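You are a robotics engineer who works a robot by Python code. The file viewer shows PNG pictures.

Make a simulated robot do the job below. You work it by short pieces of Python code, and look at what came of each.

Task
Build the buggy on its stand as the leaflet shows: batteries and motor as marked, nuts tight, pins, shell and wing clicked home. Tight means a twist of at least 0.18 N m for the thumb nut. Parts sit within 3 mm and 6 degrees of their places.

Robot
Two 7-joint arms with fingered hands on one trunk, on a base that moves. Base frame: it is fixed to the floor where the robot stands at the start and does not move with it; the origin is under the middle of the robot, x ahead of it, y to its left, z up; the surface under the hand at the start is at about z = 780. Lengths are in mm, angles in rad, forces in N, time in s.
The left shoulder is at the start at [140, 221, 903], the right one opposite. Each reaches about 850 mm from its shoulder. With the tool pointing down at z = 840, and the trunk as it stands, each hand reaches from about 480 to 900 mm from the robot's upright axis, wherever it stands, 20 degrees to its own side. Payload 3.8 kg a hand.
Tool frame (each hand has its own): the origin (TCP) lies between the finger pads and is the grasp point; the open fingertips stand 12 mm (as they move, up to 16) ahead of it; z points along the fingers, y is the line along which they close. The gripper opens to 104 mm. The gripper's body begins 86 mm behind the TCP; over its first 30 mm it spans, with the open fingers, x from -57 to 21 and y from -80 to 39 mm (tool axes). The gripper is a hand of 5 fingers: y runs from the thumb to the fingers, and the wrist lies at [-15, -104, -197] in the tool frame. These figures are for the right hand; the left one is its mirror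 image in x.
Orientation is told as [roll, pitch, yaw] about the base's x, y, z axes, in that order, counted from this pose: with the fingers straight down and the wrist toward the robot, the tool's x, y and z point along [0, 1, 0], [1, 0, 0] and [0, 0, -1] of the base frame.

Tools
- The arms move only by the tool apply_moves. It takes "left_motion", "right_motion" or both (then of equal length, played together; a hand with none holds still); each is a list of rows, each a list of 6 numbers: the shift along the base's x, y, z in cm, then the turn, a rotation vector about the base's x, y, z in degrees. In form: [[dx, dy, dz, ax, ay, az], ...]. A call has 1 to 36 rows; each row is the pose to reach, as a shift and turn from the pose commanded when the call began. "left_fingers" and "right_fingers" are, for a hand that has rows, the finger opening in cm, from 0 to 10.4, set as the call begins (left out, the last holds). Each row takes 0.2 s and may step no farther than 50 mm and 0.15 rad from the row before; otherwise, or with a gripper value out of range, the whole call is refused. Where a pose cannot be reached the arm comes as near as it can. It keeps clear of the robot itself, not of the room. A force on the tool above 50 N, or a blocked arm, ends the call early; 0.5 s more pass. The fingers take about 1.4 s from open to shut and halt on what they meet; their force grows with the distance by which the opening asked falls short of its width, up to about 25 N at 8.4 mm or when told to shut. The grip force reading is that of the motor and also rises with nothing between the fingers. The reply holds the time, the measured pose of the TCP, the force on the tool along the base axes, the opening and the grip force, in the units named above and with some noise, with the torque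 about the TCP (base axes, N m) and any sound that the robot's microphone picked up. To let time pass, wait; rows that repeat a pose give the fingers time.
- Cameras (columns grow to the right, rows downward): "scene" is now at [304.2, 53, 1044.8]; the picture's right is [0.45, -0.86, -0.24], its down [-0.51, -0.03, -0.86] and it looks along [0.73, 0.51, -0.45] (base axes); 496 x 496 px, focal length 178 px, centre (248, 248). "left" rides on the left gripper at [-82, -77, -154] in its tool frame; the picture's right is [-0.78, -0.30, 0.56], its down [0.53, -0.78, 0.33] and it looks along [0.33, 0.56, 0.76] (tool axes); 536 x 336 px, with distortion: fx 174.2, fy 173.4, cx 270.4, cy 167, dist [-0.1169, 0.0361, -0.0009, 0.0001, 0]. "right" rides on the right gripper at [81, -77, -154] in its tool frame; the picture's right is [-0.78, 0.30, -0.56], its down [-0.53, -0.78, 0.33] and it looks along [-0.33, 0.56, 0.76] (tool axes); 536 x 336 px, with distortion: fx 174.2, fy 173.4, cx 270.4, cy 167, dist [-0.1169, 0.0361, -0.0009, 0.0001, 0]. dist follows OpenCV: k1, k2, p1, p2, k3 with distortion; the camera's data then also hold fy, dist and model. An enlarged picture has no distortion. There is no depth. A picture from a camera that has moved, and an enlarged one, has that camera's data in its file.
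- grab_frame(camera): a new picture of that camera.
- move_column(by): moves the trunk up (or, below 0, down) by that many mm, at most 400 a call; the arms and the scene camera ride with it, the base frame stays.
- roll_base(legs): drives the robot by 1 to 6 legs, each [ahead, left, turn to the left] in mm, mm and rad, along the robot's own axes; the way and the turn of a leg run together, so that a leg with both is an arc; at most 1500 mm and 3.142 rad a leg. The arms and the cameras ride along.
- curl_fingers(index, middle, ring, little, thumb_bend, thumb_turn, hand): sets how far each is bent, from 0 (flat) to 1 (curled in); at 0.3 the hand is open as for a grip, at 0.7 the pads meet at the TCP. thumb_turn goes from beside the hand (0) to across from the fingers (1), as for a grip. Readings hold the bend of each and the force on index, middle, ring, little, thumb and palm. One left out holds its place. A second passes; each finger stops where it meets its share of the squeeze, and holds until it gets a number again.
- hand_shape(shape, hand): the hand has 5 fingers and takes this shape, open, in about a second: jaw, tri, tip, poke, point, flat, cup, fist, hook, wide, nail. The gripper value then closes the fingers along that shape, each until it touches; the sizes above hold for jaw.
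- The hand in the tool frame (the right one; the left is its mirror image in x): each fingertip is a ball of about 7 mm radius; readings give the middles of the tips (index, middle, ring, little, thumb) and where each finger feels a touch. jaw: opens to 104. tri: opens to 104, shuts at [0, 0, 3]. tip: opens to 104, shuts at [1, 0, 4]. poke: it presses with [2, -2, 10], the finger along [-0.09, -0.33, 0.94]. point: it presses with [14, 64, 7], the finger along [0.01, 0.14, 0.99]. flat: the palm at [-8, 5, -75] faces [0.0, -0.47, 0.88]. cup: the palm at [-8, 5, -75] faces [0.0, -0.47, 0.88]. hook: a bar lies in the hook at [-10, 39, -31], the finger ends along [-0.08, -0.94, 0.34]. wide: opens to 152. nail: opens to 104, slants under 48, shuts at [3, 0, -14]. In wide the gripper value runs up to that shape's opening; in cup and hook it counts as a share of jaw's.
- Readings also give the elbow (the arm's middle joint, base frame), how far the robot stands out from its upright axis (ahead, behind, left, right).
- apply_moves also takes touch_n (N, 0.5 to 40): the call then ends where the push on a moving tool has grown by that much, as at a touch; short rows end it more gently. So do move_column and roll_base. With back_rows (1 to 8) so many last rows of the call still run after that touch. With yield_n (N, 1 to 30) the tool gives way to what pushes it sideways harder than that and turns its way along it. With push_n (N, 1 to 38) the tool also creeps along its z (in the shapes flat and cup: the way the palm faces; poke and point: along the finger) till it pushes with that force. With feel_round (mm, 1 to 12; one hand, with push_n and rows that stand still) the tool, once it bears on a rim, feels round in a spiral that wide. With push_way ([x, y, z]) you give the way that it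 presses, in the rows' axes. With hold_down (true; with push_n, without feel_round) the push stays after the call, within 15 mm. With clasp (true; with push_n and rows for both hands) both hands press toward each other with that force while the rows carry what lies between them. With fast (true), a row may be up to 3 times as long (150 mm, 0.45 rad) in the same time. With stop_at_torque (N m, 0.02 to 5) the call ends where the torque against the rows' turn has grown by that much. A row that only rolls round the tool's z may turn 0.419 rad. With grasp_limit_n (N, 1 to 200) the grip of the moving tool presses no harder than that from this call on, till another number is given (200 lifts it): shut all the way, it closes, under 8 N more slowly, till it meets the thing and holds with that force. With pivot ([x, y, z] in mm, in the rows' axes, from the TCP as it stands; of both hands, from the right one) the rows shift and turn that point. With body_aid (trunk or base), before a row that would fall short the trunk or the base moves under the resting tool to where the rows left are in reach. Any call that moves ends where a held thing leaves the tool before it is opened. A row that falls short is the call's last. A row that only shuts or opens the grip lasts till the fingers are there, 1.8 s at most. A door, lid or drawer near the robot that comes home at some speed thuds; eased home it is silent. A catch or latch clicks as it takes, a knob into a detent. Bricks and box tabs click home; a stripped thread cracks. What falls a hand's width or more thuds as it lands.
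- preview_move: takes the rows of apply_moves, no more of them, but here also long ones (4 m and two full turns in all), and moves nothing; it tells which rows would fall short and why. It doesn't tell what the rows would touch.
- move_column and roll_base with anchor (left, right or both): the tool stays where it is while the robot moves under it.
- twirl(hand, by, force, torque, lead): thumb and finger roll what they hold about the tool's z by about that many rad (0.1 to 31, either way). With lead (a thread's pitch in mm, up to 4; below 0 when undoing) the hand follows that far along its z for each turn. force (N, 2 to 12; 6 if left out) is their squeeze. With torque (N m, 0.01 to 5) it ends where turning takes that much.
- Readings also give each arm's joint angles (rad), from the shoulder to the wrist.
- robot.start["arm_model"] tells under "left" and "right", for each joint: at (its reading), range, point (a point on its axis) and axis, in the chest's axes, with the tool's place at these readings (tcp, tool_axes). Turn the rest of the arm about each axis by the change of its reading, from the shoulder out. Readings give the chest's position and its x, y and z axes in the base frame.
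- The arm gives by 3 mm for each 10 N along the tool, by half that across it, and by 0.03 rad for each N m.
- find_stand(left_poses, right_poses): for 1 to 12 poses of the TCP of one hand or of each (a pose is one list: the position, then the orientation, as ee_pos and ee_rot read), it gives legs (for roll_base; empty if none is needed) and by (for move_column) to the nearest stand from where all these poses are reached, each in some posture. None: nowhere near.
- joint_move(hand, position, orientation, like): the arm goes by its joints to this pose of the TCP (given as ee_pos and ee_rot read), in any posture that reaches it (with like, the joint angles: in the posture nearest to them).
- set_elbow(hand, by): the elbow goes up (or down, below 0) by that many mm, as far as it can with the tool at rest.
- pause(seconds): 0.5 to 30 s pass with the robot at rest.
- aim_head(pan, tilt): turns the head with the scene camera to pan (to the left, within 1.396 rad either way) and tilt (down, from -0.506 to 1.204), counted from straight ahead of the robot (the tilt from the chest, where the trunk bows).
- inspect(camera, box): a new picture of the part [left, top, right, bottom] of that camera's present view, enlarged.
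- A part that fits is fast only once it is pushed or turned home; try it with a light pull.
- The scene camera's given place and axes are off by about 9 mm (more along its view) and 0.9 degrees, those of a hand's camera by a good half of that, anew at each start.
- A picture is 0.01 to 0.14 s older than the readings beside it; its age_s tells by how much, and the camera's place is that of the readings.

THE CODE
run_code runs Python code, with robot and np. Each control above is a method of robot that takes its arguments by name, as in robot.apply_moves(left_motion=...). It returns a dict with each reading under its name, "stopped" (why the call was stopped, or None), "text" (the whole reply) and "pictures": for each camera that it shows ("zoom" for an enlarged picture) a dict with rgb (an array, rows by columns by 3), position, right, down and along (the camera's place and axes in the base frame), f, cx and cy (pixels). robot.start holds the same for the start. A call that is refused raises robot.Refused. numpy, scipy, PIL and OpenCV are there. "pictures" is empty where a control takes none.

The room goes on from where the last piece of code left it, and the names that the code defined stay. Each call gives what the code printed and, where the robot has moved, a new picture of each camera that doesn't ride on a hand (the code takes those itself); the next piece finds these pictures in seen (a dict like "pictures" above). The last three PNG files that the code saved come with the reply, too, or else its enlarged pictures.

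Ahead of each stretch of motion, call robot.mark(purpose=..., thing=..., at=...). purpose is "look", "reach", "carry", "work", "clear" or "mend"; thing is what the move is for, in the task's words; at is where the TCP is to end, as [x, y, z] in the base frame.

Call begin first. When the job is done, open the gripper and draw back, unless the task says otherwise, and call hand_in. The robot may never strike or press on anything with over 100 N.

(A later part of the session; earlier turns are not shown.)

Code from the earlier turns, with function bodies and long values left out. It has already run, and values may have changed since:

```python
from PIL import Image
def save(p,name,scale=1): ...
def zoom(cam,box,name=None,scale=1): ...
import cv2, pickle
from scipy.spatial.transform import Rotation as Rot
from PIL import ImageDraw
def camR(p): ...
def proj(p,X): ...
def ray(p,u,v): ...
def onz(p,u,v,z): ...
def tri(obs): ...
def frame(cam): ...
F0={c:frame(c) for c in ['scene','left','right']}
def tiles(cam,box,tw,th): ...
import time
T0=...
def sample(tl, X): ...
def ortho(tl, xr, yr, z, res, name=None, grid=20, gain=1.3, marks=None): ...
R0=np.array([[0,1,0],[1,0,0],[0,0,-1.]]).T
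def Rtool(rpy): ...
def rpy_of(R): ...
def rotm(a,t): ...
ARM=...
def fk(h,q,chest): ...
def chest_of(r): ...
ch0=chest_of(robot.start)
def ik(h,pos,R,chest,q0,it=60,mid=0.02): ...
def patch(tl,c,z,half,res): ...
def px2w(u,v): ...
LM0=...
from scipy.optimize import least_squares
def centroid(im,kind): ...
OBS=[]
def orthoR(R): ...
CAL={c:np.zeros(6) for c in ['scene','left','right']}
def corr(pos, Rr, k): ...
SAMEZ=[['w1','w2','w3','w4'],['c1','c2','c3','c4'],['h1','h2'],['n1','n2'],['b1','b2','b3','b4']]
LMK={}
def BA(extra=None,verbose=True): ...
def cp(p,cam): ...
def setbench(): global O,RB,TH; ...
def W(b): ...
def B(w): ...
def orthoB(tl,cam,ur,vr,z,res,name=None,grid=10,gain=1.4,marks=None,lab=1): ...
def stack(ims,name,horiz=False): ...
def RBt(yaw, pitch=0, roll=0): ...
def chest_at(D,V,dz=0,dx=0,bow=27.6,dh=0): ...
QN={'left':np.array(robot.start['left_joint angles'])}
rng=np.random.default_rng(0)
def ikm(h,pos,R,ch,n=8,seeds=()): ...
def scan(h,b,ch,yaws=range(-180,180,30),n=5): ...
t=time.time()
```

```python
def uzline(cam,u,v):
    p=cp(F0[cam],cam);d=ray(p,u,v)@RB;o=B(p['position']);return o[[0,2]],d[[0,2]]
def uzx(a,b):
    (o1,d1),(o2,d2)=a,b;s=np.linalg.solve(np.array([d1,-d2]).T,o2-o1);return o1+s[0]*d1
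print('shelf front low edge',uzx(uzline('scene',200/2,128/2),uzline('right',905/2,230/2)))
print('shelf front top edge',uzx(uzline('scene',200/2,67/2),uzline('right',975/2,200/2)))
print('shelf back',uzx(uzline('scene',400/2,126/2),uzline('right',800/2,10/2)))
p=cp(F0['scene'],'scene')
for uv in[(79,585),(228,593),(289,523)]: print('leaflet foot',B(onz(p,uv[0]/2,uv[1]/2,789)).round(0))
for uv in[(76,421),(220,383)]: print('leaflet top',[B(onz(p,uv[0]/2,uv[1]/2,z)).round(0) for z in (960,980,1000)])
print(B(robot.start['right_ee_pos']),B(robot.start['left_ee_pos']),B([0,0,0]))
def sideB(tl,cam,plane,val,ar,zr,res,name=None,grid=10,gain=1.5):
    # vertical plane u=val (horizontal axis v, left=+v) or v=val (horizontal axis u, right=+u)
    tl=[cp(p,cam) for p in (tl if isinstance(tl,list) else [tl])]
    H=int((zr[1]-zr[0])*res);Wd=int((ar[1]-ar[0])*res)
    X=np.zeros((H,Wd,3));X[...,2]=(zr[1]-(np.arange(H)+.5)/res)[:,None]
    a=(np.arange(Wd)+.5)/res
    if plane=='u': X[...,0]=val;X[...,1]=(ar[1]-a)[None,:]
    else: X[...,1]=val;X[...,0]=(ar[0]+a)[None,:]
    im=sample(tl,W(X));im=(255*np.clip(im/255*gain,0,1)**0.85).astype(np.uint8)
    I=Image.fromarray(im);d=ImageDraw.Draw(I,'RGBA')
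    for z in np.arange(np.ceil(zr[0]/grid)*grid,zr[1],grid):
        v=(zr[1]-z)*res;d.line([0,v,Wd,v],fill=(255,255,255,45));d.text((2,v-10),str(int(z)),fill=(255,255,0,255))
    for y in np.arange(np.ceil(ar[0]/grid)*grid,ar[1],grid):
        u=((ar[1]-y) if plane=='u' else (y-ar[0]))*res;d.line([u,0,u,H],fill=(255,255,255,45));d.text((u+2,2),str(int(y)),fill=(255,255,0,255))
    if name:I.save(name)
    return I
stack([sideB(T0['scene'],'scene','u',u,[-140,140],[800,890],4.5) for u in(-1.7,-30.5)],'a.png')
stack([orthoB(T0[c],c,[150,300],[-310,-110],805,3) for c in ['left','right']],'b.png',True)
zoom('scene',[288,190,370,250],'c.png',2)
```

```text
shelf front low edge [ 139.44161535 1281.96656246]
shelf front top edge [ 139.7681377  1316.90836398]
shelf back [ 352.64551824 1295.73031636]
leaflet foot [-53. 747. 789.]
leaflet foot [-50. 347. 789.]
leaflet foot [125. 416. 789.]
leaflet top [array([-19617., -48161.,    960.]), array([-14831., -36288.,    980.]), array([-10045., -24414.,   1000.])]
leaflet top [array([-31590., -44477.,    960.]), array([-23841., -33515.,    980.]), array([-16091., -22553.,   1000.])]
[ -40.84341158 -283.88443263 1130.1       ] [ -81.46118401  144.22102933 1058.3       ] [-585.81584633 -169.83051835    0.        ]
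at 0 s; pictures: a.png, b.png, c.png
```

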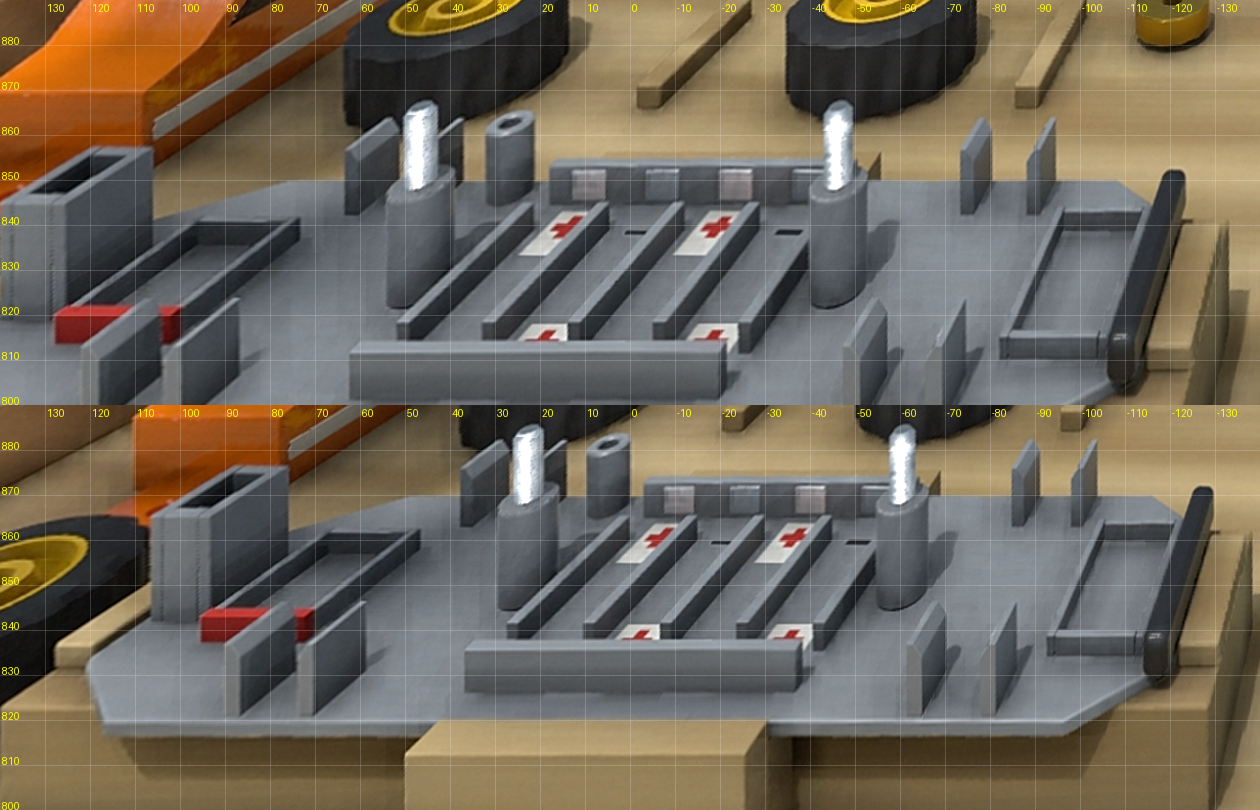

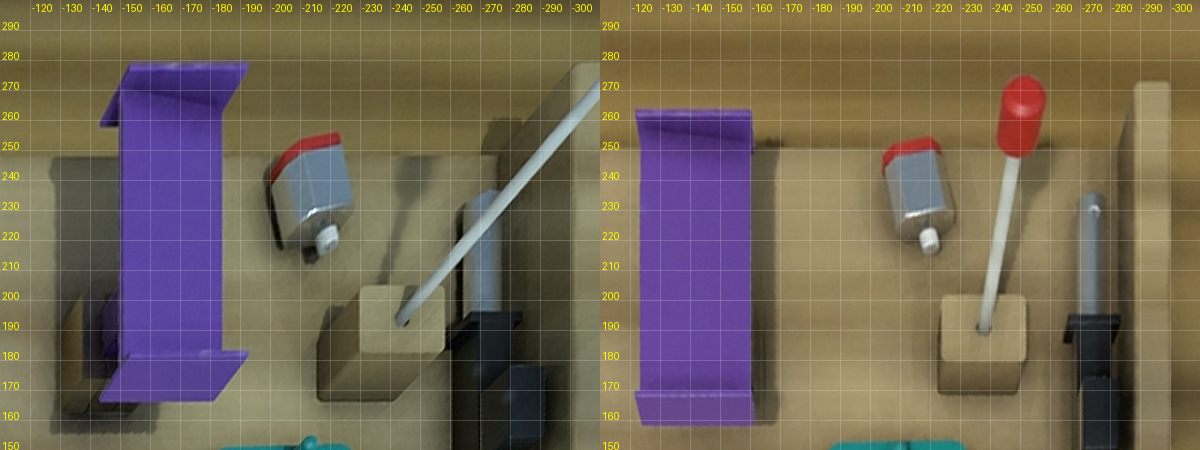

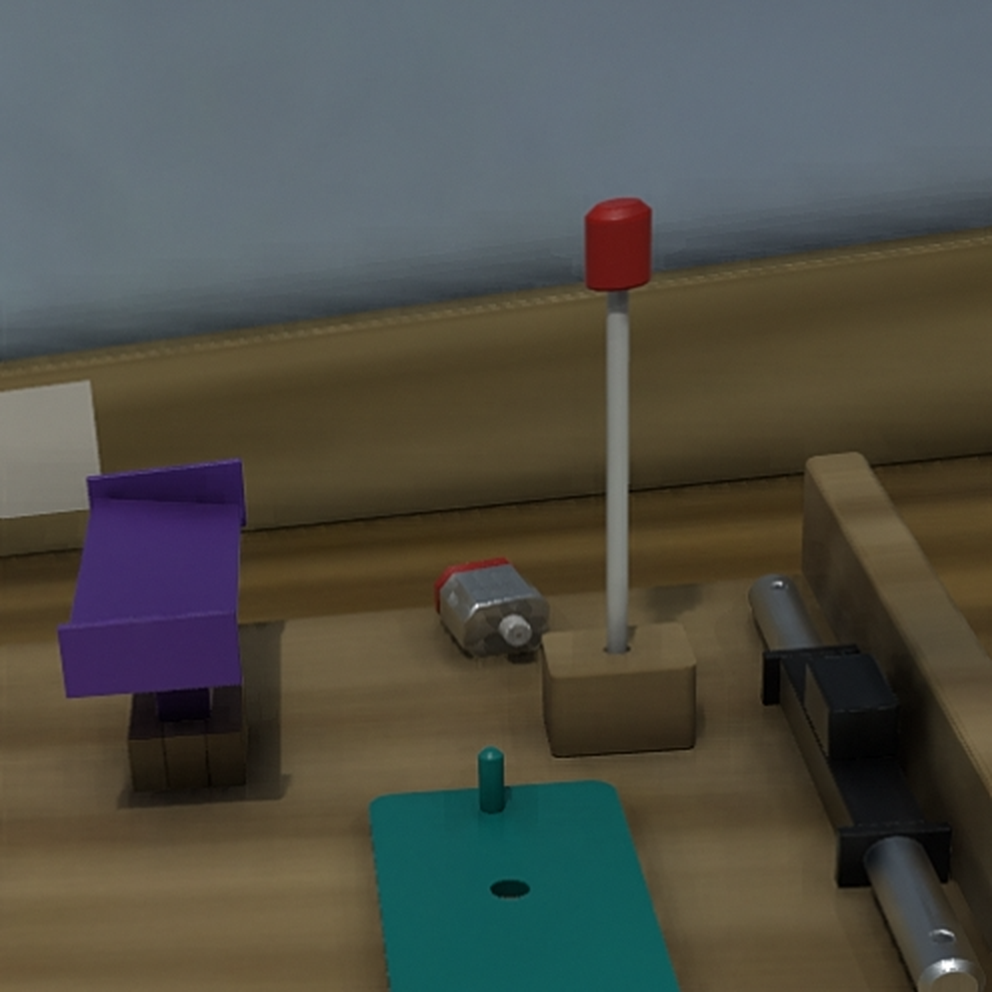

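```python
I3=(np.zeros(3),np.eye(3))
ZC={}
for h in ARM:
    t,R,P,Z=fk(h,np.zeros(7),I3);ZC[h]=dict(t=t,R=R,P=P,Z=Z)
print(ZC['right']['P'].round(1),ZC['right']['Z'].round(3),ZC['right']['t'].round(1),ZC['right']['R'].round(3))
def dec3(Rm,a,b,c):
    # Rm = R(a,q1)R(b,q2)R(c,q3); returns (2,N,3)
    v=Rm@c
    # a.(R(b,q2)c)=a.v
    A_=a@c-(a@b)*(b@c);B_=a@np.cross(b,c);C_=v@a-(a@b)*(b@c)
    r=np.hypot(A_,B_);ph=np.arctan2(B_,A_);d=np.arccos(np.clip(C_/r,-1,1));out=[]
    for sg in(1,-1):
        q2=ph+sg*d;R2=Rot.from_rotvec(q2[:,None]*b).as_matrix();w=R2@c
        q1=np.arctan2(np.cross(w,v)@a,(w*v).sum(1)-(w@a)*(v@a))
        R1=Rot.from_rotvec(q1[:,None]*a).as_matrix()
        R3=np.swapaxes(R1@R2,1,2)@Rm;q3=Rot.from_matrix(R3).as_rotvec()@c
        out.append(np.stack([q1,q2,q3],1))
    return (np.array(out)+np.pi)%(2*np.pi)-np.pi
PSI=np.radians(np.arange(-180,180,5.))
def aik(h,pos,R,ch):
    C=ZC[h];A=ARM[h];Z=C['Z'];P=C['P']
    Rl=ch[1].T@R@C['R'].T;w=ch[1].T@(pos-ch[0])+Rl@(P[5]-C['t']);s=P[1];d=np.linalg.norm(w-s)
    q4s=np.linspace(-0.3,2.9,161);ws=Rot.from_rotvec(q4s[:,None]*Z[3]).apply(P[5]-P[3])+P[3]-s;ds=np.linalg.norm(ws,axis=1)
    i0=np.argmax(ds)
    if d>ds[i0] or d<ds[-1]: return None
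    q4=np.interp(-d,-ds[i0:],q4s[i0:]);R4=rotm(Z[3],q4);w0=R4@(P[5]-P[3])+P[3]-s
    def frm(a,b): a=a/np.linalg.norm(a);b=b-a*(a@b);b/=np.linalg.norm(b);return np.array([a,b,np.cross(a,b)]).T
    n=(w-s)/d;Rs0=frm(n,ch[1].T@[0,0,-1.])@frm(w0,P[3]-s-0*w0).T
    sg=1 if h=='right' else -1
    Rs=Rot.from_rotvec(sg*PSI[:,None]*n).as_matrix()@Rs0
    qs=dec3(Rs,Z[0],Z[1],Z[2]);qw=dec3(np.swapaxes(Rs@R4,1,2)@Rl,Z[4],Z[5],Z[6])
    Q=np.array([np.c_[qs[i],np.full(len(PSI),q4),qw[j]] for i in(0,1) for j in(0,1)])
    M=np.minimum(Q-A['lo'],A['hi']-Q).min(2)
    E=(Rs@(P[3]-s)+s)@ch[1].T+ch[0]
    return Q,M,E
r=aik('right',np.array(robot.start['right_ee_pos']),Rtool([0,0,0]),ch0)
d=np.abs(r[0]-robot.start['right_joint angles']).max(2);i=np.unravel_index(d.argmin(),d.shape);print(i,np.degrees(PSI[i[1]]),r[0][i].round(2),r[2][i[1]])
r=aik('left',np.array(robot.start['left_ee_pos']),Rtool([0,0,0]),ch0)
d=np.abs(r[0]-robot.start['left_joint angles']).max(2);i=np.unravel_index(d.argmin(),d.shape);print(i,np.degrees(PSI[i[1]]),r[0][i].round(2),r[2][i[1]])
def fmap(h,poses,ch):
    rows=[]
    for pos,R in poses:
        r=aik(h,pos,R,ch)
        rows.append(np.full((4,len(PSI)),-1.) if r is None else r[1])
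    M=np.array(rows) # N,4,psi
    im=np.concatenate([np.pad(M[:,k],((0,0),(0,1)),constant_values=-9) for k in range(4)],1)
    rgb=np.zeros(im.shape+(3,),np.uint8);rgb[...,1]=np.where(im>0,80+np.clip(im,0,.6)*290,0);rgb[...,2]=np.where(im==-9,255,0);rgb[...,0]=np.where(im==-1,90,0)
    return Image.fromarray(rgb).resize((im.shape[1]*2,im.shape[0]*3),0)
ims=[]
for D,V in[(560,-80),(500,-40)]:
  ch=chest_at(D,V);row=[]
  for b in([-64,-190,803],[0,0,835],[0,100,835]):
    I=fmap('right',[(W(b),RBt(y)) for y in range(-120,211,5)],ch);ImageDraw.Draw(I).text((2,2),f'{D},{V} {b} yaw -120..210');row.append(I)
  ims.append(stack(row,'a.png'))
stack(ims,'a.png',True)
```

```text
[[ 3.960e+01 -1.522e+02  1.000e-01]
 [ 3.960e+01 -2.212e+02  1.000e-01]
 [ 3.960e+01 -2.212e+02 -8.760e+01]
 [ 6.930e+01 -2.213e+02 -2.919e+02]
 [ 3.970e+01 -2.212e+02 -3.969e+02]
 [ 3.970e+01 -2.212e+02 -6.199e+02]
 [ 3.970e+01 -2.212e+02 -6.748e+02]] [[ 0. -1. -0.]
 [-1. -0. -0.]
 [ 0.  0. -1.]
 [ 0. -1. -0.]
 [ 0. -0. -1.]
 [ 0. -1.  0.]
 [ 0. -0. -1.]] [   4.4 -206.1 -840.2] [[-0.     0.799 -0.602]
 [ 1.     0.    -0.   ]
 [-0.    -0.602 -0.799]]
(np.int64(2), np.int64(19)) -85.0 [ 2.71  0.15 -1.07  1.08 -1.81  2.01 -2.26] [ 362.64698225 -237.28915351 1092.5132668 ]
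(np.int64(1), np.int64(21)) -75.0 [ 0.96  1.97  0.37  1.73  1.99 -1.68  0.29] [ 106.47145135  486.26313678 1025.15761591]
at 0 s; pictures: a.png
```

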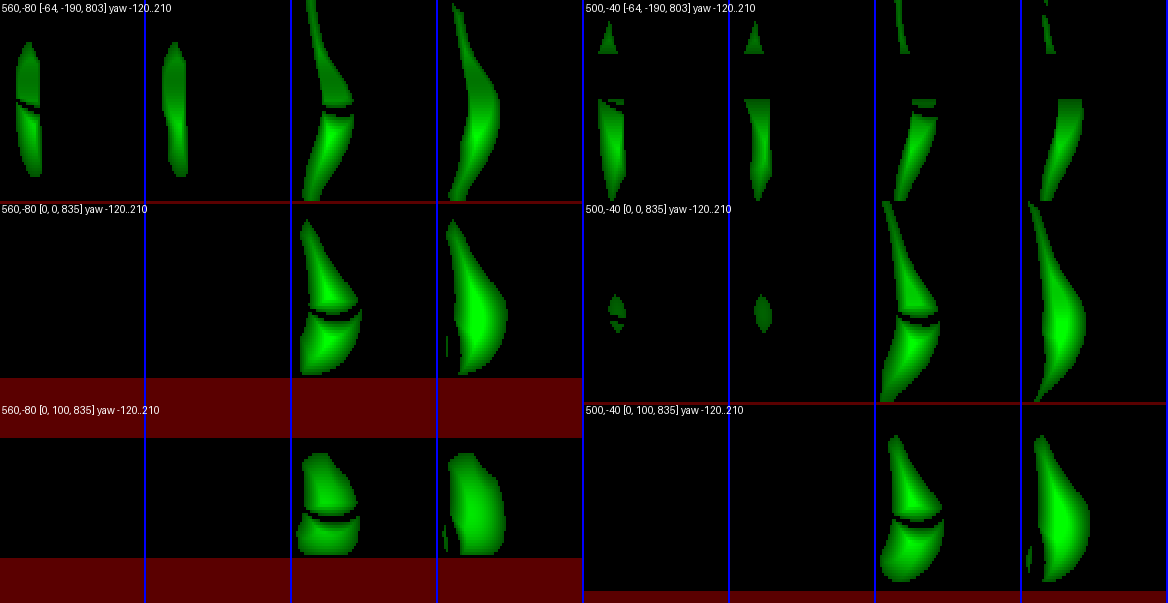

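```python
print(robot.preview_move(left_motion=[[0,0,40,0,0,0]])['text'])
print(robot.preview_move(left_motion=[[30,0,30,0,0,0]])['text'])
r=robot.preview_move(left_motion=[[50,0,0,0,0,0]]);print(r)
for z in [800,900,1000,1100,1200,1300,1400,1500]:
    out=[]
    for x in [700,800,850,900]:
        r=robot.find_stand(left_poses=[[x,221,z,0,0,0]]);out.append((x,r['legs'],r['by']))
    print(z,out)
```

```text
left hand would fall short: row 1 (row 1: joint 2, 6 at its end (1 is at the shoulder); short by 206.0 mm and 0.0 rad; the last pose is in reach with the trunk moved by 250.0 mm; with body_aid the robot looks for a place from which the rows are in reach)
left fingertips at the last pose, as now bent (base frame): [[494.0, 397.0, 1455.0], [495.0, 414.0, 1454.0], [496.0, 431.0, 1458.0], [493.0, 446.0, 1477.0], [377.0, 403.0, 1456.0]]
left hand would fall short: row 1 (row 1: joint 2 at its end (1 is at the shoulder); short by 240.0 mm and 0.0 rad; no clear posture reaches the last pose from here; it does with the base 200.0 mm ahead and 0.0 to the left and the trunk moved by 300.0; with body_aid the robot looks for a place from which the rows are in reach)
left fingertips at the last pose, as now bent (base frame): [[794.0, 397.0, 1355.0], [795.0, 414.0, 1354.0], [796.0, 431.0, 1358.0], [793.0, 446.0, 1377.0], [677.0, 403.0, 1356.0]]
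{'stopped': None, 'text': 'left hand would fall short: row 1 (row 1: joint 2 at its end (1 is at the shoulder); short by 230.0 mm and 0.0 rad; no clear posture reaches the last pose from here; it does with the base 300.0 mm ahead and 0.0 to the left; with body_aid the robot looks for a place from which the rows are in reach)\nleft fingertips at the last pose, as now bent (base frame): [[994.0, 397.0, 1055.0], [995.0, 414.0, 1054.0], [996.0, 431.0, 1058.0], [993.0, 446.0, 1077.0], [877.0, 403.0, 1056.0]]', 'left hand would fall short': 'row 1 (row 1: joint 2 at its end (1 is at the shoulder); short by 230.0 mm and 0.0 rad; no clear posture reaches the last pose from here; it does with the base 300.0 mm ahead and 0.0 to the left; with body_aid the robot looks for a place from which the rows are in reach)', 'left fingertips at the last pose, as now bent (base frame)': [[994.0, 397.0, 1055.0], [995.0, 414.0, 1054.0], [996.0, 431.0, 1058.0], [993.0, 446.0, 1077.0], [877.0, 403.0, 1056.0]], 'pictures': {}}
800 [(700, [], 0.0), (800, [[75.0, 0.0, 0.0]], 0.0), (850, [[150.0, 0.0, 0.0]], 0.0), (900, [[150.0, 0.0, 0.0], [0.0, 0.0, -0.262]], 0.0)]
900 [(700, [], 0.0), (800, [[150.0, 0.0, 0.0]], 0.0), (850, [[150.0, 0.0, 0.0]], 0.0), (900, [[150.0, 0.0, 0.0], [0.0, 0.0, -0.262]], 0.0)]
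1000 [(700, [[75.0, 0.0, 0.0]], 0.0), (800, [[150.0, 0.0, 0.0]], 0.0), (850, [[150.0, 75.0, 0.0], [0.0, 0.0, -0.262]], 0.0), (900, [[150.0, 0.0, 0.0], [0.0, 0.0, -0.524]], 100.0)]
1100 [(700, [[150.0, 0.0, 0.0]], 0.0), (800, [[150.0, 0.0, 0.0], [0.0, 0.0, -0.262]], 100.0), (850, [[150.0, 0.0, 0.0], [0.0, 0.0, -0.524]], 100.0), (900, [[225.0, -150.0, 0.0], [0.0, 0.0, -0.524]], 200.0)]
1200 [(700, [[150.0, 0.0, 0.0]], 200.0), (800, [[150.0, 0.0, 0.0], [0.0, 0.0, -0.262]], 300.0), (850, [[150.0, 0.0, 0.0], [0.0, 0.0, -0.524]], 300.0), (900, [[225.0, -150.0, 0.0], [0.0, 0.0, -0.524]], 400.0)]
1300 [(700, [[150.0, 0.0, 0.0]], 300.0), (800, [[150.0, 0.0, 0.0], [0.0, 0.0, -0.262]], 400.0), (850, [[150.0, 0.0, 0.0], [0.0, 0.0, -0.524]], 400.0), (900, [[150.0, 0.0, 0.0], [0.0, 0.0, -1.047]], 400.0)]
1400 [(700, [[150.0, 0.0, 0.0]], 400.0), (800, [[150.0, 0.0, 0.0], [0.0, 0.0, -0.524]], 400.0), (850, [[150.0, 0.0, 0.0], [0.0, 0.0, -1.047]], 400.0), (900, [[150.0, 75.0, 0.0], [0.0, 0.0, -1.047]], 400.0)]
1500 [(700, [[150.0, 0.0, 0.0], [0.0, 0.0, -0.524]], 400.0), (800, [[150.0, 75.0, 0.0], [0.0, 0.0, -1.047]], 400.0), (850, [[150.0, 75.0, 0.0], [0.0, 0.0, -1.047]], 400.0), (900, [[150.0, 75.0, 0.0], [0.0, 0.0, -1.047]], 400.0)]
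at 0 s; pictures: scene
```

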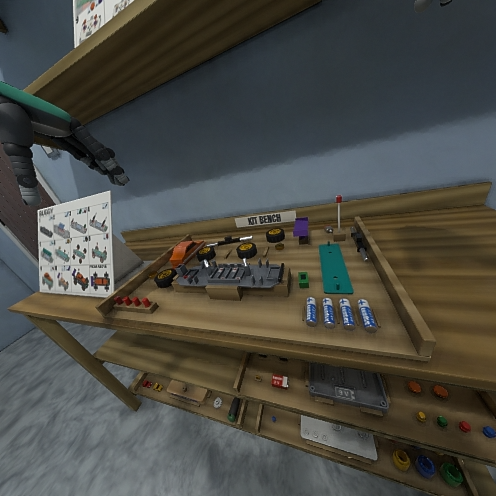

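```python
BR={'right':3,'left':1}
def marg(h,b,R,ch,full=False):
    r=aik(h,W(b),R,ch)
    if r is None: return (-1,0,None) if full else -1
    m=r[1][BR[h]];i=m.argmax()
    return (m[i],np.degrees(PSI[i]),r[0][BR[h]][i]) if full else m[i]
PA=[([-64,-165,803],180),([-64,-190,803],180),([-64,-190,860],180),([-64,-215,803],0),([-64,-240,803],0),([0,27,840],0),([0,-27,880],0),([10,-154,805],0),([235,-215,803],12),([235,-215,900],12),([0,100,835],180),([0,100,880],180)]
for dh in(0,15):
 for D in(490,520,550,580):
  for V in(-140,-80,-20,40):
    ch=chest_at(D,V,dh=dh);print(dh,D,V,' '.join('%5.2f'%marg('right',b,RBt(y),ch) for b,y in PA))
```

```text
0 490 -140  0.28  0.29  0.19 -0.02 -0.06  0.35  0.34  0.32  0.75  0.61 -1.00 -1.00
0 490 -80  0.27  0.26  0.17 -0.11 -0.13  0.39  0.37  0.20  0.76  0.63 -1.00 -1.00
0 490 -20  0.24  0.20  0.11 -0.15 -0.15  0.42  0.34  0.12  0.80  0.62  0.09 -0.01
0 490 40  0.15  0.12  0.01 -0.14 -0.11  0.34  0.30  0.09  0.79  0.65  0.15  0.06
0 520 -140  0.25  0.25  0.16  0.07  0.02  0.34  0.39  0.41  0.77  0.65 -1.00 -1.00
0 520 -80  0.25  0.23  0.15 -0.02 -0.04  0.44  0.38  0.30  0.80  0.63 -1.00 -1.00
0 520 -20  0.22  0.19  0.10 -0.06 -0.06  0.42  0.40  0.22  0.80  0.65 -0.04 -1.00
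0 520 40  0.15  0.13  0.01 -0.04 -0.02  0.42  0.39  0.19  0.81  0.65  0.08 -0.02
0 550 -140  0.22  0.22  0.12  0.15  0.11  0.33  0.41  0.50  0.76  0.64 -1.00 -1.00
0 550 -80  0.23  0.21  0.12  0.07  0.05  0.46  0.40  0.40  0.80  0.67 -1.00 -1.00
0 550 -20  0.21  0.18  0.08  0.04  0.04  0.45  0.41  0.33  0.81  0.66 -1.00 -1.00
0 550 40  0.15  0.13  0.02  0.05  0.07  0.46  0.44  0.30  0.83  0.66 -0.04 -0.20
0 580 -140  0.17  0.18  0.08  0.25  0.21  0.32  0.43  0.53  0.63  0.39 -1.00 -1.00
0 580 -80  0.19  0.18  0.09  0.17  0.15  0.47  0.45  0.51  0.77  0.55 -1.00 -1.00
0 580 -20  0.19  0.18  0.07  0.14  0.14  0.50  0.43  0.44  0.84  0.59 -1.00 -1.00
0 580 40  0.15  0.13  0.02  0.15  0.17  0.48  0.44  0.41  0.82  0.53 -1.00 -1.00
15 490 -140  0.30  0.31  0.19 -0.23 -0.26  0.35  0.26  0.08  0.69  0.55  0.11 -0.02
15 490 -80  0.23  0.20  0.10 -0.30 -0.31  0.32  0.27 -0.02  0.74  0.55  0.19  0.12
15 490 -20  0.10  0.06 -0.02 -0.30 -0.28  0.24  0.19 -0.08  0.73  0.54  0.23  0.15
15 490 40 -0.04 -0.14 -0.21 -0.23 -0.18  0.11  0.10 -0.08  0.77  0.56  0.24  0.15
15 520 -140  0.28  0.26  0.16 -0.15 -0.19  0.35  0.32  0.16  0.73  0.56 -1.00 -1.00
15 520 -80  0.23  0.18  0.08 -0.21 -0.22  0.37  0.29  0.07  0.76  0.59  0.14  0.04
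15 520 -20  0.11  0.06 -0.05 -0.21 -0.19  0.31  0.27  0.02  0.75  0.57  0.18  0.10
15 520 40 -0.02 -0.11 -0.14 -0.15 -0.11  0.18  0.18  0.02  0.79  0.59  0.20  0.11
15 550 -140  0.27  0.25  0.15 -0.07 -0.10  0.39  0.33  0.25  0.76  0.59 -1.00 -1.00
15 550 -80  0.21  0.16  0.06 -0.13 -0.13  0.37  0.34  0.16  0.77  0.62  0.03 -0.12
15 550 -20  0.12  0.04 -0.05 -0.12 -0.11  0.38  0.33  0.12  0.78  0.60  0.12  0.03
15 550 40  0.00 -0.05 -0.07 -0.07 -0.03  0.27  0.26  0.12  0.81  0.60  0.15  0.07
15 580 -140  0.25  0.23  0.12  0.02 -0.01  0.43  0.36  0.35  0.79  0.63 -1.00 -1.00
15 580 -80  0.19  0.15  0.05 -0.03 -0.04  0.40  0.34  0.26  0.78  0.62 -1.00 -1.00
15 580 -20  0.12  0.05 -0.04 -0.03 -0.02  0.38  0.33  0.22  0.81  0.63  0.04 -0.08
15 580 40  0.02  0.01 -0.01  0.02  0.06  0.36  0.32  0.22  0.82  0.61  0.09 -0.00
at 0 s; pictures: none, as the robot has not moved
```

```python
WT={h:ZC[h]['R'].T@(ZC[h]['P'][5]-ZC[h]['t']) for h in ARM};print(WT)
def pose_w(h,w,elev):
    R=Rtool([0,-np.radians(53+elev),0]);return list(np.asarray(w)-R@WT[h])+list(rpy_of(R))
t=time.time()
for zt in(1500,1550,1600,1650,1700,1750):
    r=robot.find_stand(right_poses=[pose_w('right',[200,-221,zt],70)]);print(zt,r['legs'],r['by'])
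print(time.time()-t)
```

```text
{'left': array([  14.93403441, -104.45177915, -197.2002634 ]), 'right': array([ -15.14301488, -104.40458359, -197.27398609])}
1500 [] 100.0
1550 [] 200.0
1600 [] 200.0
1650 [] 300.0
1700 [] 300.0
1750 [] 400.0
1.1079399585723877
at 0 s; pictures: scene
```

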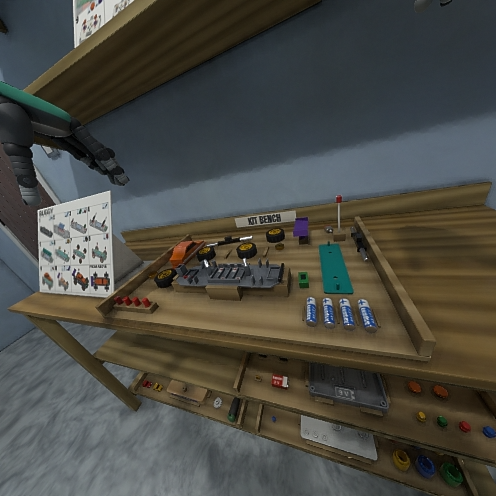

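```python
def okstand(by,zt,w,elev):
    kw=dict(left_poses=[pose_w('left',w,elev)])
    if zt: kw['right_poses']=[pose_w('right',[200,-221,zt],70)]
    r=robot.find_stand(**kw);return r['legs']==[] and r['by']==by
res={}
for by,zt in[(0,None),(100,1480),(200,1570)]:
    pts=[]
    for el in(-10,15,40):
        s0=np.array([80,221,903+by]);d=np.array([np.cos(np.radians(el)),0,np.sin(np.radians(el))]);lo,hi=450,750
        for k in range(7):
            m=(lo+hi)/2
            if okstand(by,zt,s0+m*d,el): lo=m
            else: hi=m
        pts.append(s0+lo*d)
    pts=np.array(pts);res[by]=pts;print(by,pts[:,[0,2]].round(0).tolist())
print(np.linalg.norm(res[0]-[139,221,903],axis=1))
Lr=np.linalg.norm(res[0]-[139,221,903],axis=1).mean()
for by in res:
    s=least_squares(lambda s:np.hypot(res[by][:,0]-s[0],res[by][:,2]-s[1])-Lr,[80,903+by]);print(by,s.x.round(0),s.fun.round(1))
```

```text
0 [[634.0, 805.0], [623.0, 1049.0], [498.0, 1254.0]]
100 [[581.0, 915.0], [585.0, 1138.0], [486.0, 1343.0]]
200 [[539.0, 1022.0], [549.0, 1229.0], [468.0, 1428.0]]
[504.50038196 505.74096461 502.33076557]
0 [140. 901.] [-0.8  1.5 -0.8]
100 [  91. 1031.] [-0.7  1.2 -0.7]
200 [  51. 1146.] [-0.3  0.5 -0.3]
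at 0 s; pictures: scene
```

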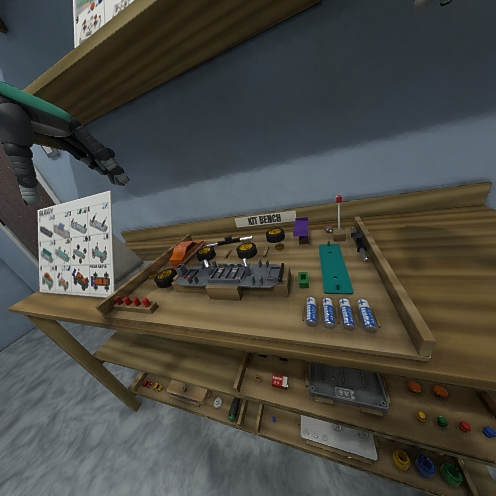

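```python
PR=[([-64,-165,803],180),([-64,-190,860],180),([-64,-240,803],0),([0,27,840],0),([10,-154,805],0),([235,-215,803],12),([235,-215,900],12),([0,100,835],180),([0,100,880],180),([0,0,880],-90),([69,-211,800],90)]
PL=[([0,0,840],0),([0,74,840],0),([219,98,810],-78),([29,269,800],0),([-83,200,820],-90),([153,233,830],-90),([0,0,880],-180),([153,233,830],90)]
for dz,dx,bow in[(123,-50,19),(180,-70,15)]:
 print(dz)
 for D in(470,500,530):
  for V in(-100,-40,20):
    ch=chest_at(D,V,dz,dx,bow);print(D,'%4d'%V,' '.join('%5.2f'%marg('right',b,RBt(y),ch) for b,y in PR),'|',' '.join('%5.2f'%marg('left',b,RBt(y),ch) for b,y in PL))
```

```text
123
470 -100  0.44  0.37 -0.10  0.47  0.27  0.99  0.88 -1.00 -1.00  0.04  0.86 |  0.15  0.09 -0.04  0.35  0.41  0.17 -0.07  0.14
470  -40  0.45  0.36 -0.13  0.52  0.18  1.00  0.91  0.02  0.01  0.19  0.80 |  0.10  0.14 -0.09  0.26  0.31  0.19 -0.24  0.04
470   20  0.37  0.28 -0.11  0.36  0.13  1.04  0.93  0.27  0.21  0.26  0.75 | -0.11  0.14 -0.20  0.21  0.24  0.16 -0.43 -0.09
500 -100  0.42  0.33  0.00  0.48  0.37  0.89  0.88 -1.00 -1.00  0.01  0.84 |  0.26  0.20 -1.00  0.46  0.52  0.02 -0.15  0.05
500  -40  0.40  0.33 -0.03  0.61  0.29  1.02  0.93 -1.00 -1.00  0.17  0.77 |  0.09  0.24 -0.35  0.37  0.42  0.07 -0.32 -0.04
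500   20  0.36  0.28 -0.01  0.46  0.24  1.06  0.94  0.16  0.12  0.30  0.73 | -0.11  0.14 -0.46  0.32  0.36  0.05 -0.51 -0.18
530 -100  0.39  0.30  0.11  0.47  0.48  0.78  0.76 -1.00 -1.00 -0.05  0.80 |  0.24  0.31 -1.00  0.57  0.57 -1.00 -0.24 -0.05
530  -40  0.38  0.31  0.08  0.64  0.40  0.90  0.89 -1.00 -1.00  0.14  0.74 |  0.06  0.29 -1.00  0.48  0.53 -1.00 -0.41 -0.16
530   20  0.34  0.23  0.09  0.56  0.36  0.93  0.90 -1.00 -1.00  0.28  0.71 | -0.13  0.11 -1.00  0.44  0.47 -0.14 -1.92 -0.30
180
470 -100  0.49  0.44  0.02  0.47  0.37  0.91  0.93 -1.00 -1.00  0.03  0.92 |  0.22  0.18 -0.26  0.46  0.51 -0.03 -0.12  0.03
470  -40  0.46  0.40 -0.01  0.59  0.29  1.03  1.00 -1.00 -1.00  0.17  0.86 |  0.04  0.22 -0.27  0.37  0.41  0.03 -0.28 -0.06
470   20  0.41  0.36  0.00  0.44  0.24  1.13  0.99  0.22  0.21  0.23  0.79 | -0.14  0.07 -0.38  0.32  0.34  0.02 -0.47 -0.17
500 -100  0.46  0.41  0.12  0.47  0.48  0.80  0.83 -1.00 -1.00 -0.01  0.89 |  0.19  0.29 -1.00  0.57  0.59 -1.00 -0.20 -0.06
500  -40  0.44  0.37  0.09  0.64  0.40  0.92  0.95 -1.00 -1.00  0.18  0.82 |  0.03  0.22 -1.00  0.48  0.52 -0.14 -0.37 -0.15
500   20  0.41  0.31  0.10  0.54  0.35  0.97  1.02  0.00  0.05  0.27  0.76 | -0.15  0.06 -1.00  0.43  0.46 -0.11 -0.57 -0.27
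530 -100  0.43  0.35  0.22  0.46  0.59  0.64  0.68 -1.00 -1.00 -0.10  0.85 |  0.16  0.32 -1.00  0.57  0.48 -1.00 -0.30 -0.18
530  -40  0.39  0.33  0.19  0.64  0.51  0.70  0.77 -1.00 -1.00  0.14  0.78 |  0.00  0.19 -1.00  0.49  0.42 -1.00 -0.49 -0.28
530   20  0.36  0.30  0.21  0.64  0.47  0.67  0.75 -1.00 -1.00  0.29  0.73 | -0.15  0.04 -1.00  0.38  0.40 -1.00 -2.07 -0.43
at 0 s; pictures: none, as the robot has not moved
```

```python
robot.mark(purpose='reach',thing='batteries',at=list(W([-64,-165,900])))
S=robot.move_column(by=120,anchor='right');print(S['text'])
```

```text
t: 2.5
left_ee_pos: [437.4, 402.4, 1176.2]
left_ee_rot: [0.004, -0.002, -0.003]
left_ft_force: [-0.3, 0.5, 0.7]
left_torque: [0.0, -0.01, 0.0]
left_grip_width: 103.7
left_grip_force: 0.0
left_shape: jaw
left_bend: [0.3, 0.3, 0.3, 0.3, 0.3, 0.97]
left_finger forces: [0.0, 0.0, 0.0, 0.0, 0.0, 0.1]
left_fingertips: [[-5.6, 58.2, 3.3], [11.2, 58.5, 3.7], [27.7, 60.4, -0.1], [43.4, 57.0, -19.1], [0.4, -59.1, 1.4]]
left_joint angles: [0.531, 1.96, 0.419, 1.721, 1.929, -1.539, 0.293]
left_elbow: [74.1, 488.9, 1178.8]
right_ee_pos: [556.5, -8.9, 1128.8]
right_ee_rot: [-0.001, 0.001, 0.001]
right_ft_force: [0.7, -0.3, -0.8]
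right_torque: [-0.01, 0.02, 0.03]
right_grip_width: 103.7
right_grip_force: 0.1
right_shape: jaw
right_bend: [0.3, 0.3, 0.3, 0.3, 0.3, 0.97]
right_finger forces: [0.0, 0.0, 0.1, 0.1, 0.0, 0.0]
right_fingertips: [[5.7, 57.9, 3.7], [-11.6, 58.8, 3.4], [-28.1, 58.6, 0.8], [-42.4, 56.8, -19.5], [0.5, -58.7, 1.9]]
right_joint angles: [2.21, 0.34, -1.248, 1.473, -1.843, 1.773, -2.077]
right_elbow: [342.2, -291.8, 1170.2]
trunk travel left (down, up): [-145.0, 311.0]
robot x, y, heading: [-0.5, 2.6, -0.002]
stands out: [633.0, 316.0, 558.0, 366.0]
chest position: [45.1, -0.6, 1066.0]
chest axes: [[0.9678, -0.0001, -0.2516], [0.0, 1.0, -0.0001], [0.2516, 0.0001, 0.9678]]
head pan, tilt: [0.532, 0.059]
at 3 s; pictures: scene
```

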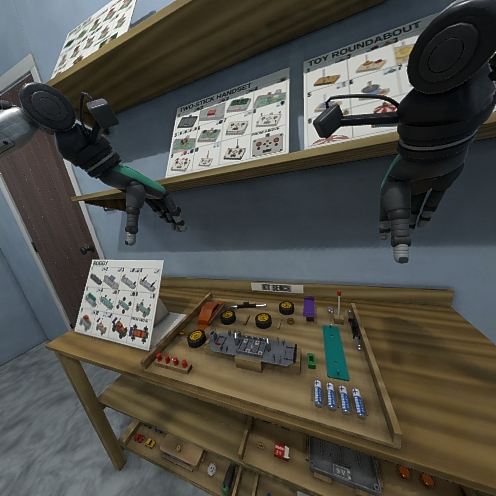

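```python
KIND={n:(LM0[n][0],LM0[n][1]) for n in LM0}
VIEW=[0]
def zat(cam,Xw,F=None,k=6.,name=None,scale=1):
    F=F or frame(cam);uv=proj(cp(F,cam),Xw)[0]
    Wd,H=(496,496) if cam=='scene' else (536,336)
    w=Wd/k;h=H/k
    if (np.asarray(Xw)-F['position'])@F['along']<20 or not(4<uv[0]<Wd-4 and 4<uv[1]<H-4): return None
    x0=int(np.clip(uv[0]-w/2,0,Wd-w));y0=int(np.clip(uv[1]-h/2,0,H-h))
    return zoom(cam,[x0,y0,int(x0+w),int(y0+h)],name,scale)
AREA={'c':20.5,'h':37,'w':1030,'g':160,'a':22,'n':23,'b':32}
def observe(cam,names,show=None,add=True):
    F=frame(cam);VIEW[0]+=1;ims=[];out=[]
    for n in names:
        kind,half=KIND[n];c=LMK[n];p=zat(cam,c,F)
        if p is None: continue
        pc=cp(p,cam);res=50/half
        im,X=patch([pc],c,c[2],half,res);yx,mm=centroid(im,kind)
        if yx is None: continue
        P=np.array([c[0]+half-(yx[0]+.5)/res,c[1]+half-(yx[1]+.5)/res,c[2]])
        uv=proj(pc,P)[0];d=np.array([(uv[0]-p['cx'])/p['f'],(uv[1]-p['cy'])/p['f'],1]);d/=np.linalg.norm(d)
        area=mm.sum()/res**2;edge=mm[0].any() or mm[-1].any() or mm[:,0].any() or mm[:,-1].any()
        good=(not edge) and (n not in AREAS or abs(area/AREAS[n]-1)<(0.3 if kind=='dark' and half<6 else 0.12))
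        if good:
            out.append((n,cam,VIEW[0],np.array(p['position']),orthoR(camR(p)),d,0.5 if n[0] in 'bna' else 0.25))
            AREAS.setdefault(n,area)
        o=np.ascontiguousarray(np.clip(im*1.5,0,255).astype(np.uint8));cs,_=cv2.findContours(mm.astype(np.uint8),0,1);cv2.drawContours(o,cs,-1,(255,0,255) if good else (255,0,0),1);cv2.putText(o,n+cam[0]+('' if good else ' X'),(2,12),0,0.4,(255,255,0));ims.append(cv2.resize(o,(80,80)))
    if add: OBS.extend(out)
    return Image.fromarray(np.hstack(ims)) if ims else Image.new('RGB',(80,80))
AREAS={}
ALL=['c1','c2','c3','c4','h1','h2','w1','w2','w3','w4','g','as','n1','n2','ws']
stack([observe('left',ALL),observe('scene',ALL)],'a.png');print({k:round(v) for k,v in AREAS.items()})
BA(verbose=1);setbench();print(O,np.degrees(TH),LMK['c1'])
CH1=(np.array(S['chest position'])-[-0.5,2.6,0],np.array(S['chest axes']).T)
def chest_at(D,V,dh=0):
    Rz=Rot.from_euler('z',TH+np.radians(dh)).as_matrix();return (W([-D,V,0])+Rz@CH1[0],Rz@CH1[1])
def marg(h,b,R,ch,full=False):
    r=aik(h,W(b),R,ch)
    if r is None: return (-1,0,None) if full else -1
    M=r[1][[1,3]];k,i=np.unravel_index(M.argmax(),M.shape)
    return (M[k,i],np.degrees(PSI[i]),r[0][[1,3]][k,i]) if full else M[k,i]
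for D in(480,510,540,570):
  for V in(-100,-40,20):
    ch=chest_at(D,V);print(D,'%4d'%V,' '.join('%5.2f'%marg('right',b,RBt(y),ch) for b,y in PR),'|',' '.join('%5.2f'%marg('left',b,RBt(y),ch) for b,y in PL))
```

```text
{'c1': 23, 'c2': 24, 'c3': 23, 'c4': 24, 'h1': 41, 'h2': 41, 'w1': 1054, 'w2': 1061, 'w3': 1067, 'w4': 1076, 'g': 172, 'as': 20, 'ws': 112, 'n1': 34}
rms 0.07 bad []
scene [ 9.3  5.7 -3. ] [ 0.12 -0.14 -0.46] sd [2.6 2.  2.2] [0.14 0.21 0.12]
left [-3.1 -2.3  0.4] [ 0.41 -0.03  0.35] sd [2.5 2.2 2.4] [0.18 0.16 0.2 ]
right [-0.7  0.2 -5.6] [ 0.08 -0.06 -0.26] sd [2.3 2.3 2.6] [0.19 0.19 0.22]
[545.75945408 278.33117239   0.        ] 10.678133372869185 [557.45681602 308.08862928 821.75750649]
480 -100  0.48  0.39 -0.02  0.47  0.34  0.92  0.93 -1.00 -1.00  0.03  0.88 |  0.22  0.16  0.46  0.43  0.49  0.48  0.28  0.37
480  -40  0.46  0.36 -0.06  0.58  0.26  1.05  0.96 -1.00 -1.00  0.20  0.82 |  0.31  0.20  0.56  0.34  0.38  0.58  0.26  0.36
480   20  0.39  0.30 -0.04  0.42  0.21  1.09  0.99  0.22  0.20  0.27  0.76 |  0.44  0.28  0.55  0.29  0.32  0.65  0.25  0.35
510 -100  0.42  0.36  0.08  0.47  0.45  0.82  0.82 -1.00 -1.00 -0.02  0.85 |  0.32  0.27 -1.00  0.54  0.60 -1.00  0.24  0.39
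510  -40  0.40  0.34  0.05  0.63  0.37  0.94  0.95 -1.00 -1.00  0.17  0.79 |  0.41  0.31 -1.00  0.45  0.50  0.46  0.21  0.37
510   20  0.36  0.30  0.06  0.52  0.32  1.01  0.99  0.05  0.03  0.29  0.74 |  0.54  0.39 -1.00  0.40  0.43  0.58  0.18  0.36
540 -100  0.39  0.31  0.18  0.46  0.56  0.67  0.68 -1.00 -1.00 -0.11  0.81 |  0.44  0.38 -1.00  0.65  0.71 -1.00  0.17  0.43
540  -40  0.38  0.31  0.15  0.64  0.48  0.76  0.77 -1.00 -1.00  0.13  0.75 |  0.52  0.42 -1.00  0.57  0.61 -1.00  0.13  0.38
540   20  0.35  0.25  0.17  0.63  0.44  0.74  0.75 -1.00 -1.00  0.28  0.71 |  0.64  0.50 -1.00  0.52  0.55 -1.00  0.04  0.36
570 -100  0.34  0.26  0.29  0.44  0.68 -1.00 -1.00 -1.00 -1.00 -1.00  0.76 |  0.55  0.50 -1.00  0.78  0.70 -1.00  0.06 -1.00
570  -40  0.34  0.26  0.26  0.63  0.60 -1.00 -1.00 -1.00 -1.00  0.08  0.71 |  0.64  0.54 -1.00  0.69  0.74 -1.00 -0.06 -1.00
570   20  0.30  0.22  0.28  0.72  0.56 -1.00 -1.00 -1.00 -1.00  0.24  0.65 |  0.73  0.61 -1.00  0.65  0.68 -1.00 -1.00 -1.00
at 3 s; pictures: a.png
```

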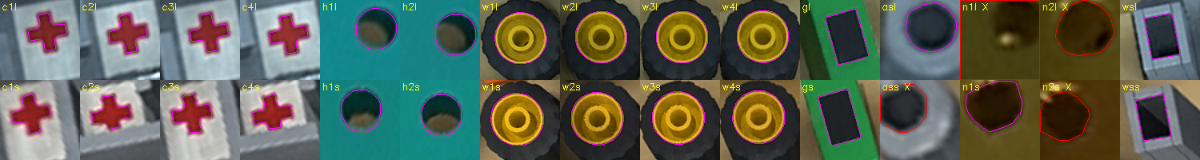

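```python
def leg_to(D,V,dh=0):
    x,y,th=S['robot x, y, heading'];tgt=W([-D,V,0])[:2];t=TH+np.radians(dh)-th
    d=Rot.from_euler('z',-th).as_matrix()[:2,:2]@(tgt-[x,y])
    A=np.eye(2) if abs(t)<1e-4 else np.array([[np.sin(t)/t,-(1-np.cos(t))/t],[(1-np.cos(t))/t,np.sin(t)/t]])
    return [float(v) for v in np.r_[np.linalg.solve(A,d),t]]
def brief(r,hs=('left','right')):
    s='t %.1f stopped=%s'%(r['t'],r['stopped'])
    for h in hs:
        R=RB.T@Rtool(r[h+'_ee_rot']);e=Rot.from_matrix(R@R0.T).as_euler('xyz',degrees=True)
        s+='\n %s B%s rpy%s F%s T%s w%.1f g%.1f ff%s q%s'%(h,B(r[h+'_ee_pos']).round(1).tolist(),e.round(1).tolist(),(np.array(r[h+'_ft_force'])@RB).round(1).tolist(),(np.array(r[h+'_torque'])@RB).round(2).tolist(),r[h+'_grip_width'],r[h+'_grip_force'],r[h+'_finger forces'],np.round(r[h+'_joint angles'],2).tolist())
    known=('left_','right_','t:','trunk travel','robot x','stands out','chest ','head pan')
    ex=[l for l in r['text'].split('\n') if not l.startswith(known) or 'mean' in l or 'touch' in l]
    if ex: s+='\n '+' | '.join(ex)
    print(s)
L=leg_to(545,-50);print(L)
S=robot.roll_base(legs=[L]);brief(S);print(S['robot x, y, heading'],B(list(S['robot x, y, heading'][:2])+[0]),S['chest position'])
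S=robot.aim_head(pan=0.05,tilt=0.55)
stack([observe('left',ALL),observe('scene',ALL),observe('right',ALL)],'a.png')
BA(verbose=1);setbench();print(O,np.degrees(TH),LMK['c1'])
```

```text
[31.486414299136975, 123.42459239809796, 0.1883685853236546]
t 4.2 stopped=None
 left B[-109.2, 354.7, 1176.9] rpy[-0.2, 0.1, 0.1] F[1.0, 0.5, 0.2] T[-0.02, -0.02, 0.01] w103.7 g0.0 ff[0.1, 0.0, 0.1, 0.0, 0.1, 0.0] q[0.53, 1.96, 0.42, 1.72, 1.93, -1.54, 0.29]
 right B[11.7, -56.6, 1130.0] rpy[0.0, 0.1, 0.3] F[0.2, 0.9, -0.1] T[-0.02, 0.0, 0.0] w103.7 g0.0 ff[0.0, 0.1, 0.0, 0.1, 0.1, 0.0] q[2.21, 0.34, -1.25, 1.47, -1.84, 1.78, -2.08]
[17.5, 127.2, 0.194] [-547.11522911  -50.63208634    0.        ] [61.8, 136.1, 1064.1]
rms 0.08 bad []
scene [ 8.   4.2 -2.1] [ 0.16 -0.2  -0.45] sd [1.7 1.4 1.2] [0.1  0.11 0.08]
left [-6.4 -2.2  0.2] [ 0.42 -0.02  0.35] sd [1.3 1.9 1.3] [0.11 0.11 0.1 ]
right [-0.9 -1.  -6.6] [ 0.14 -0.05 -0.21] sd [2.  1.4 1.3] [0.13 0.12 0.12]
[546.63377621 280.63167705   0.        ] 10.688306719862545 [558.32434791 310.421723   823.09614508]
at 6 s; pictures: scene, a.png
```

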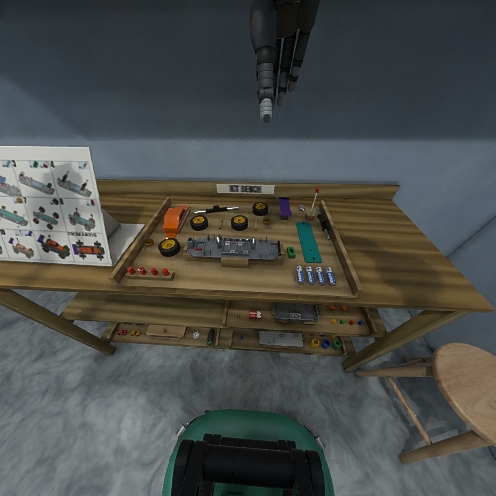

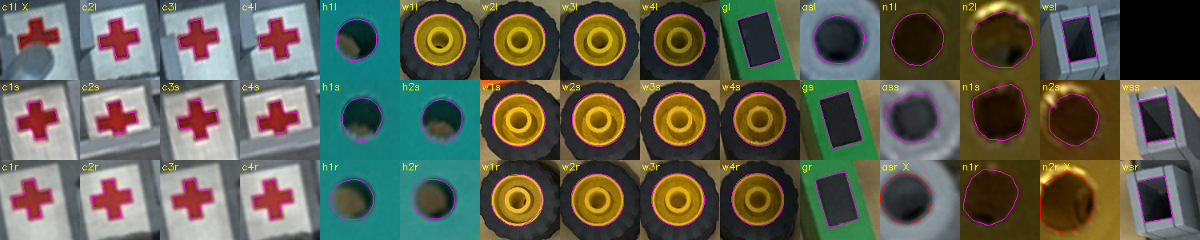

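```python
S=robot.hand_shape(shape='tip',hand='right');print(S['right_bend'],S['right_fingertips'],S['right_grip_width'])
CT={'left':[],'right':[]}
def logct(r,h):
    p=frame(h);R=Rtool(r[h+'_ee_rot']);CT[h].append(np.r_[R.T@(p['position']-r[h+'_ee_pos']),Rot.from_matrix(R.T@orthoR(camR(p)).T).as_rotvec()]);return p
for i in range(3):
    r=robot.grab_frame(camera='right');print(r.keys() if i==0 else '',r['pictures']['right']['position'],r.get('right_ee_pos'))
logct(S,'right');logct(S,'left');print(CT)
ch=chest_of(S);q0=np.array(S['right_joint angles'])
for b,y in[([-64,-165,900],180),([-64,-165,920],120),([-64,-215,900],0),([-40,-165,950],90)]:
    m,psi,q1=marg('right',b,RBt(y),ch,True);print(b,y,round(m,2),psi,q1.round(2))
    print([B(fk('right',q0+(q1-q0)*s,ch)[0]).round(0).tolist() for s in np.linspace(0,1,9)])
zoom('scene',[215,0,345,130],'a.png',1.5)
save(frame('right'),'b.png',2)
```

```text
[0.31, 0.92, 0.94, 0.93, 0.3, 0.97] [[0.3, 57.4, 3.1], [-8.9, -3.6, -46.2], [-25.3, -6.7, -53.9], [-36.0, -9.2, -57.2], [0.5, -58.7, 1.9]] 103.6
dict_keys(['stopped', 'text', 'taken', 'pictures']) [ 478.1  286.  1285. ] None
 [ 478.1  286.  1285. ] None
 [ 478.1  286.  1285. ] None
{'left': [array([ -82.5714369 ,  -78.40282074, -153.7568389 ,   -0.67458214,
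         -0.67465282,   -2.5046493 ])], 'right': [array([  79.94108418,  -76.19556845, -153.74042542,   -0.67308784,
          0.66893017,    2.50626418])]}
[-64, -165, 900] 180 0.24 -125.00000000000001 [ 2.31  0.36 -2.19  1.35  2.57 -1.77 -2.39]
[[9.0, -62.0, 1131.0], [-54.0, 51.0, 1113.0], [-94.0, 128.0, 1169.0], [-44.0, 152.0, 1248.0], [80.0, 116.0, 1261.0], [187.0, 30.0, 1168.0], [191.0, -69.0, 1017.0], [81.0, -139.0, 905.0], [-64.0, -165.0, 900.0]]
[-64, -165, 920] 120 0.54 -90.0 [ 1.95  0.81 -1.56  1.62  2.28 -1.47 -1.28]
[[9.0, -62.0, 1131.0], [-49.0, 34.0, 1127.0], [-91.0, 89.0, 1202.0], [-54.0, 82.0, 1300.0], [57.0, 23.0, 1333.0], [164.0, -56.0, 1251.0], [182.0, -117.0, 1094.0], [88.0, -146.0, 957.0], [-64.0, -165.0, 920.0]]
[-64, -215, 900] 0 0.19 -130.0 [-0.2   2.38  0.54  2.33  1.33 -0.84  1.47]
[[9.0, -62.0, 1131.0], [-6.0, -46.0, 1123.0], [2.0, -102.0, 1177.0], [26.0, -213.0, 1223.0], [44.0, -317.0, 1234.0], [55.0, -365.0, 1210.0], [59.0, -346.0, 1145.0], [31.0, -282.0, 1033.0], [-64.0, -215.0, 900.0]]
[-40, -165, 950] 90 0.71 -85.0 [ 1.91  0.91 -1.42  1.73  2.09 -1.29 -0.75]
[[9.0, -62.0, 1131.0], [-48.0, 28.0, 1130.0], [-93.0, 79.0, 1204.0], [-68.0, 70.0, 1304.0], [27.0, 11.0, 1350.0], [132.0, -65.0, 1292.0], [168.0, -123.0, 1153.0], [100.0, -151.0, 1013.0], [-40.0, -165.0, 950.0]]
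at 6 s; pictures: scene, a.png, b.png
```

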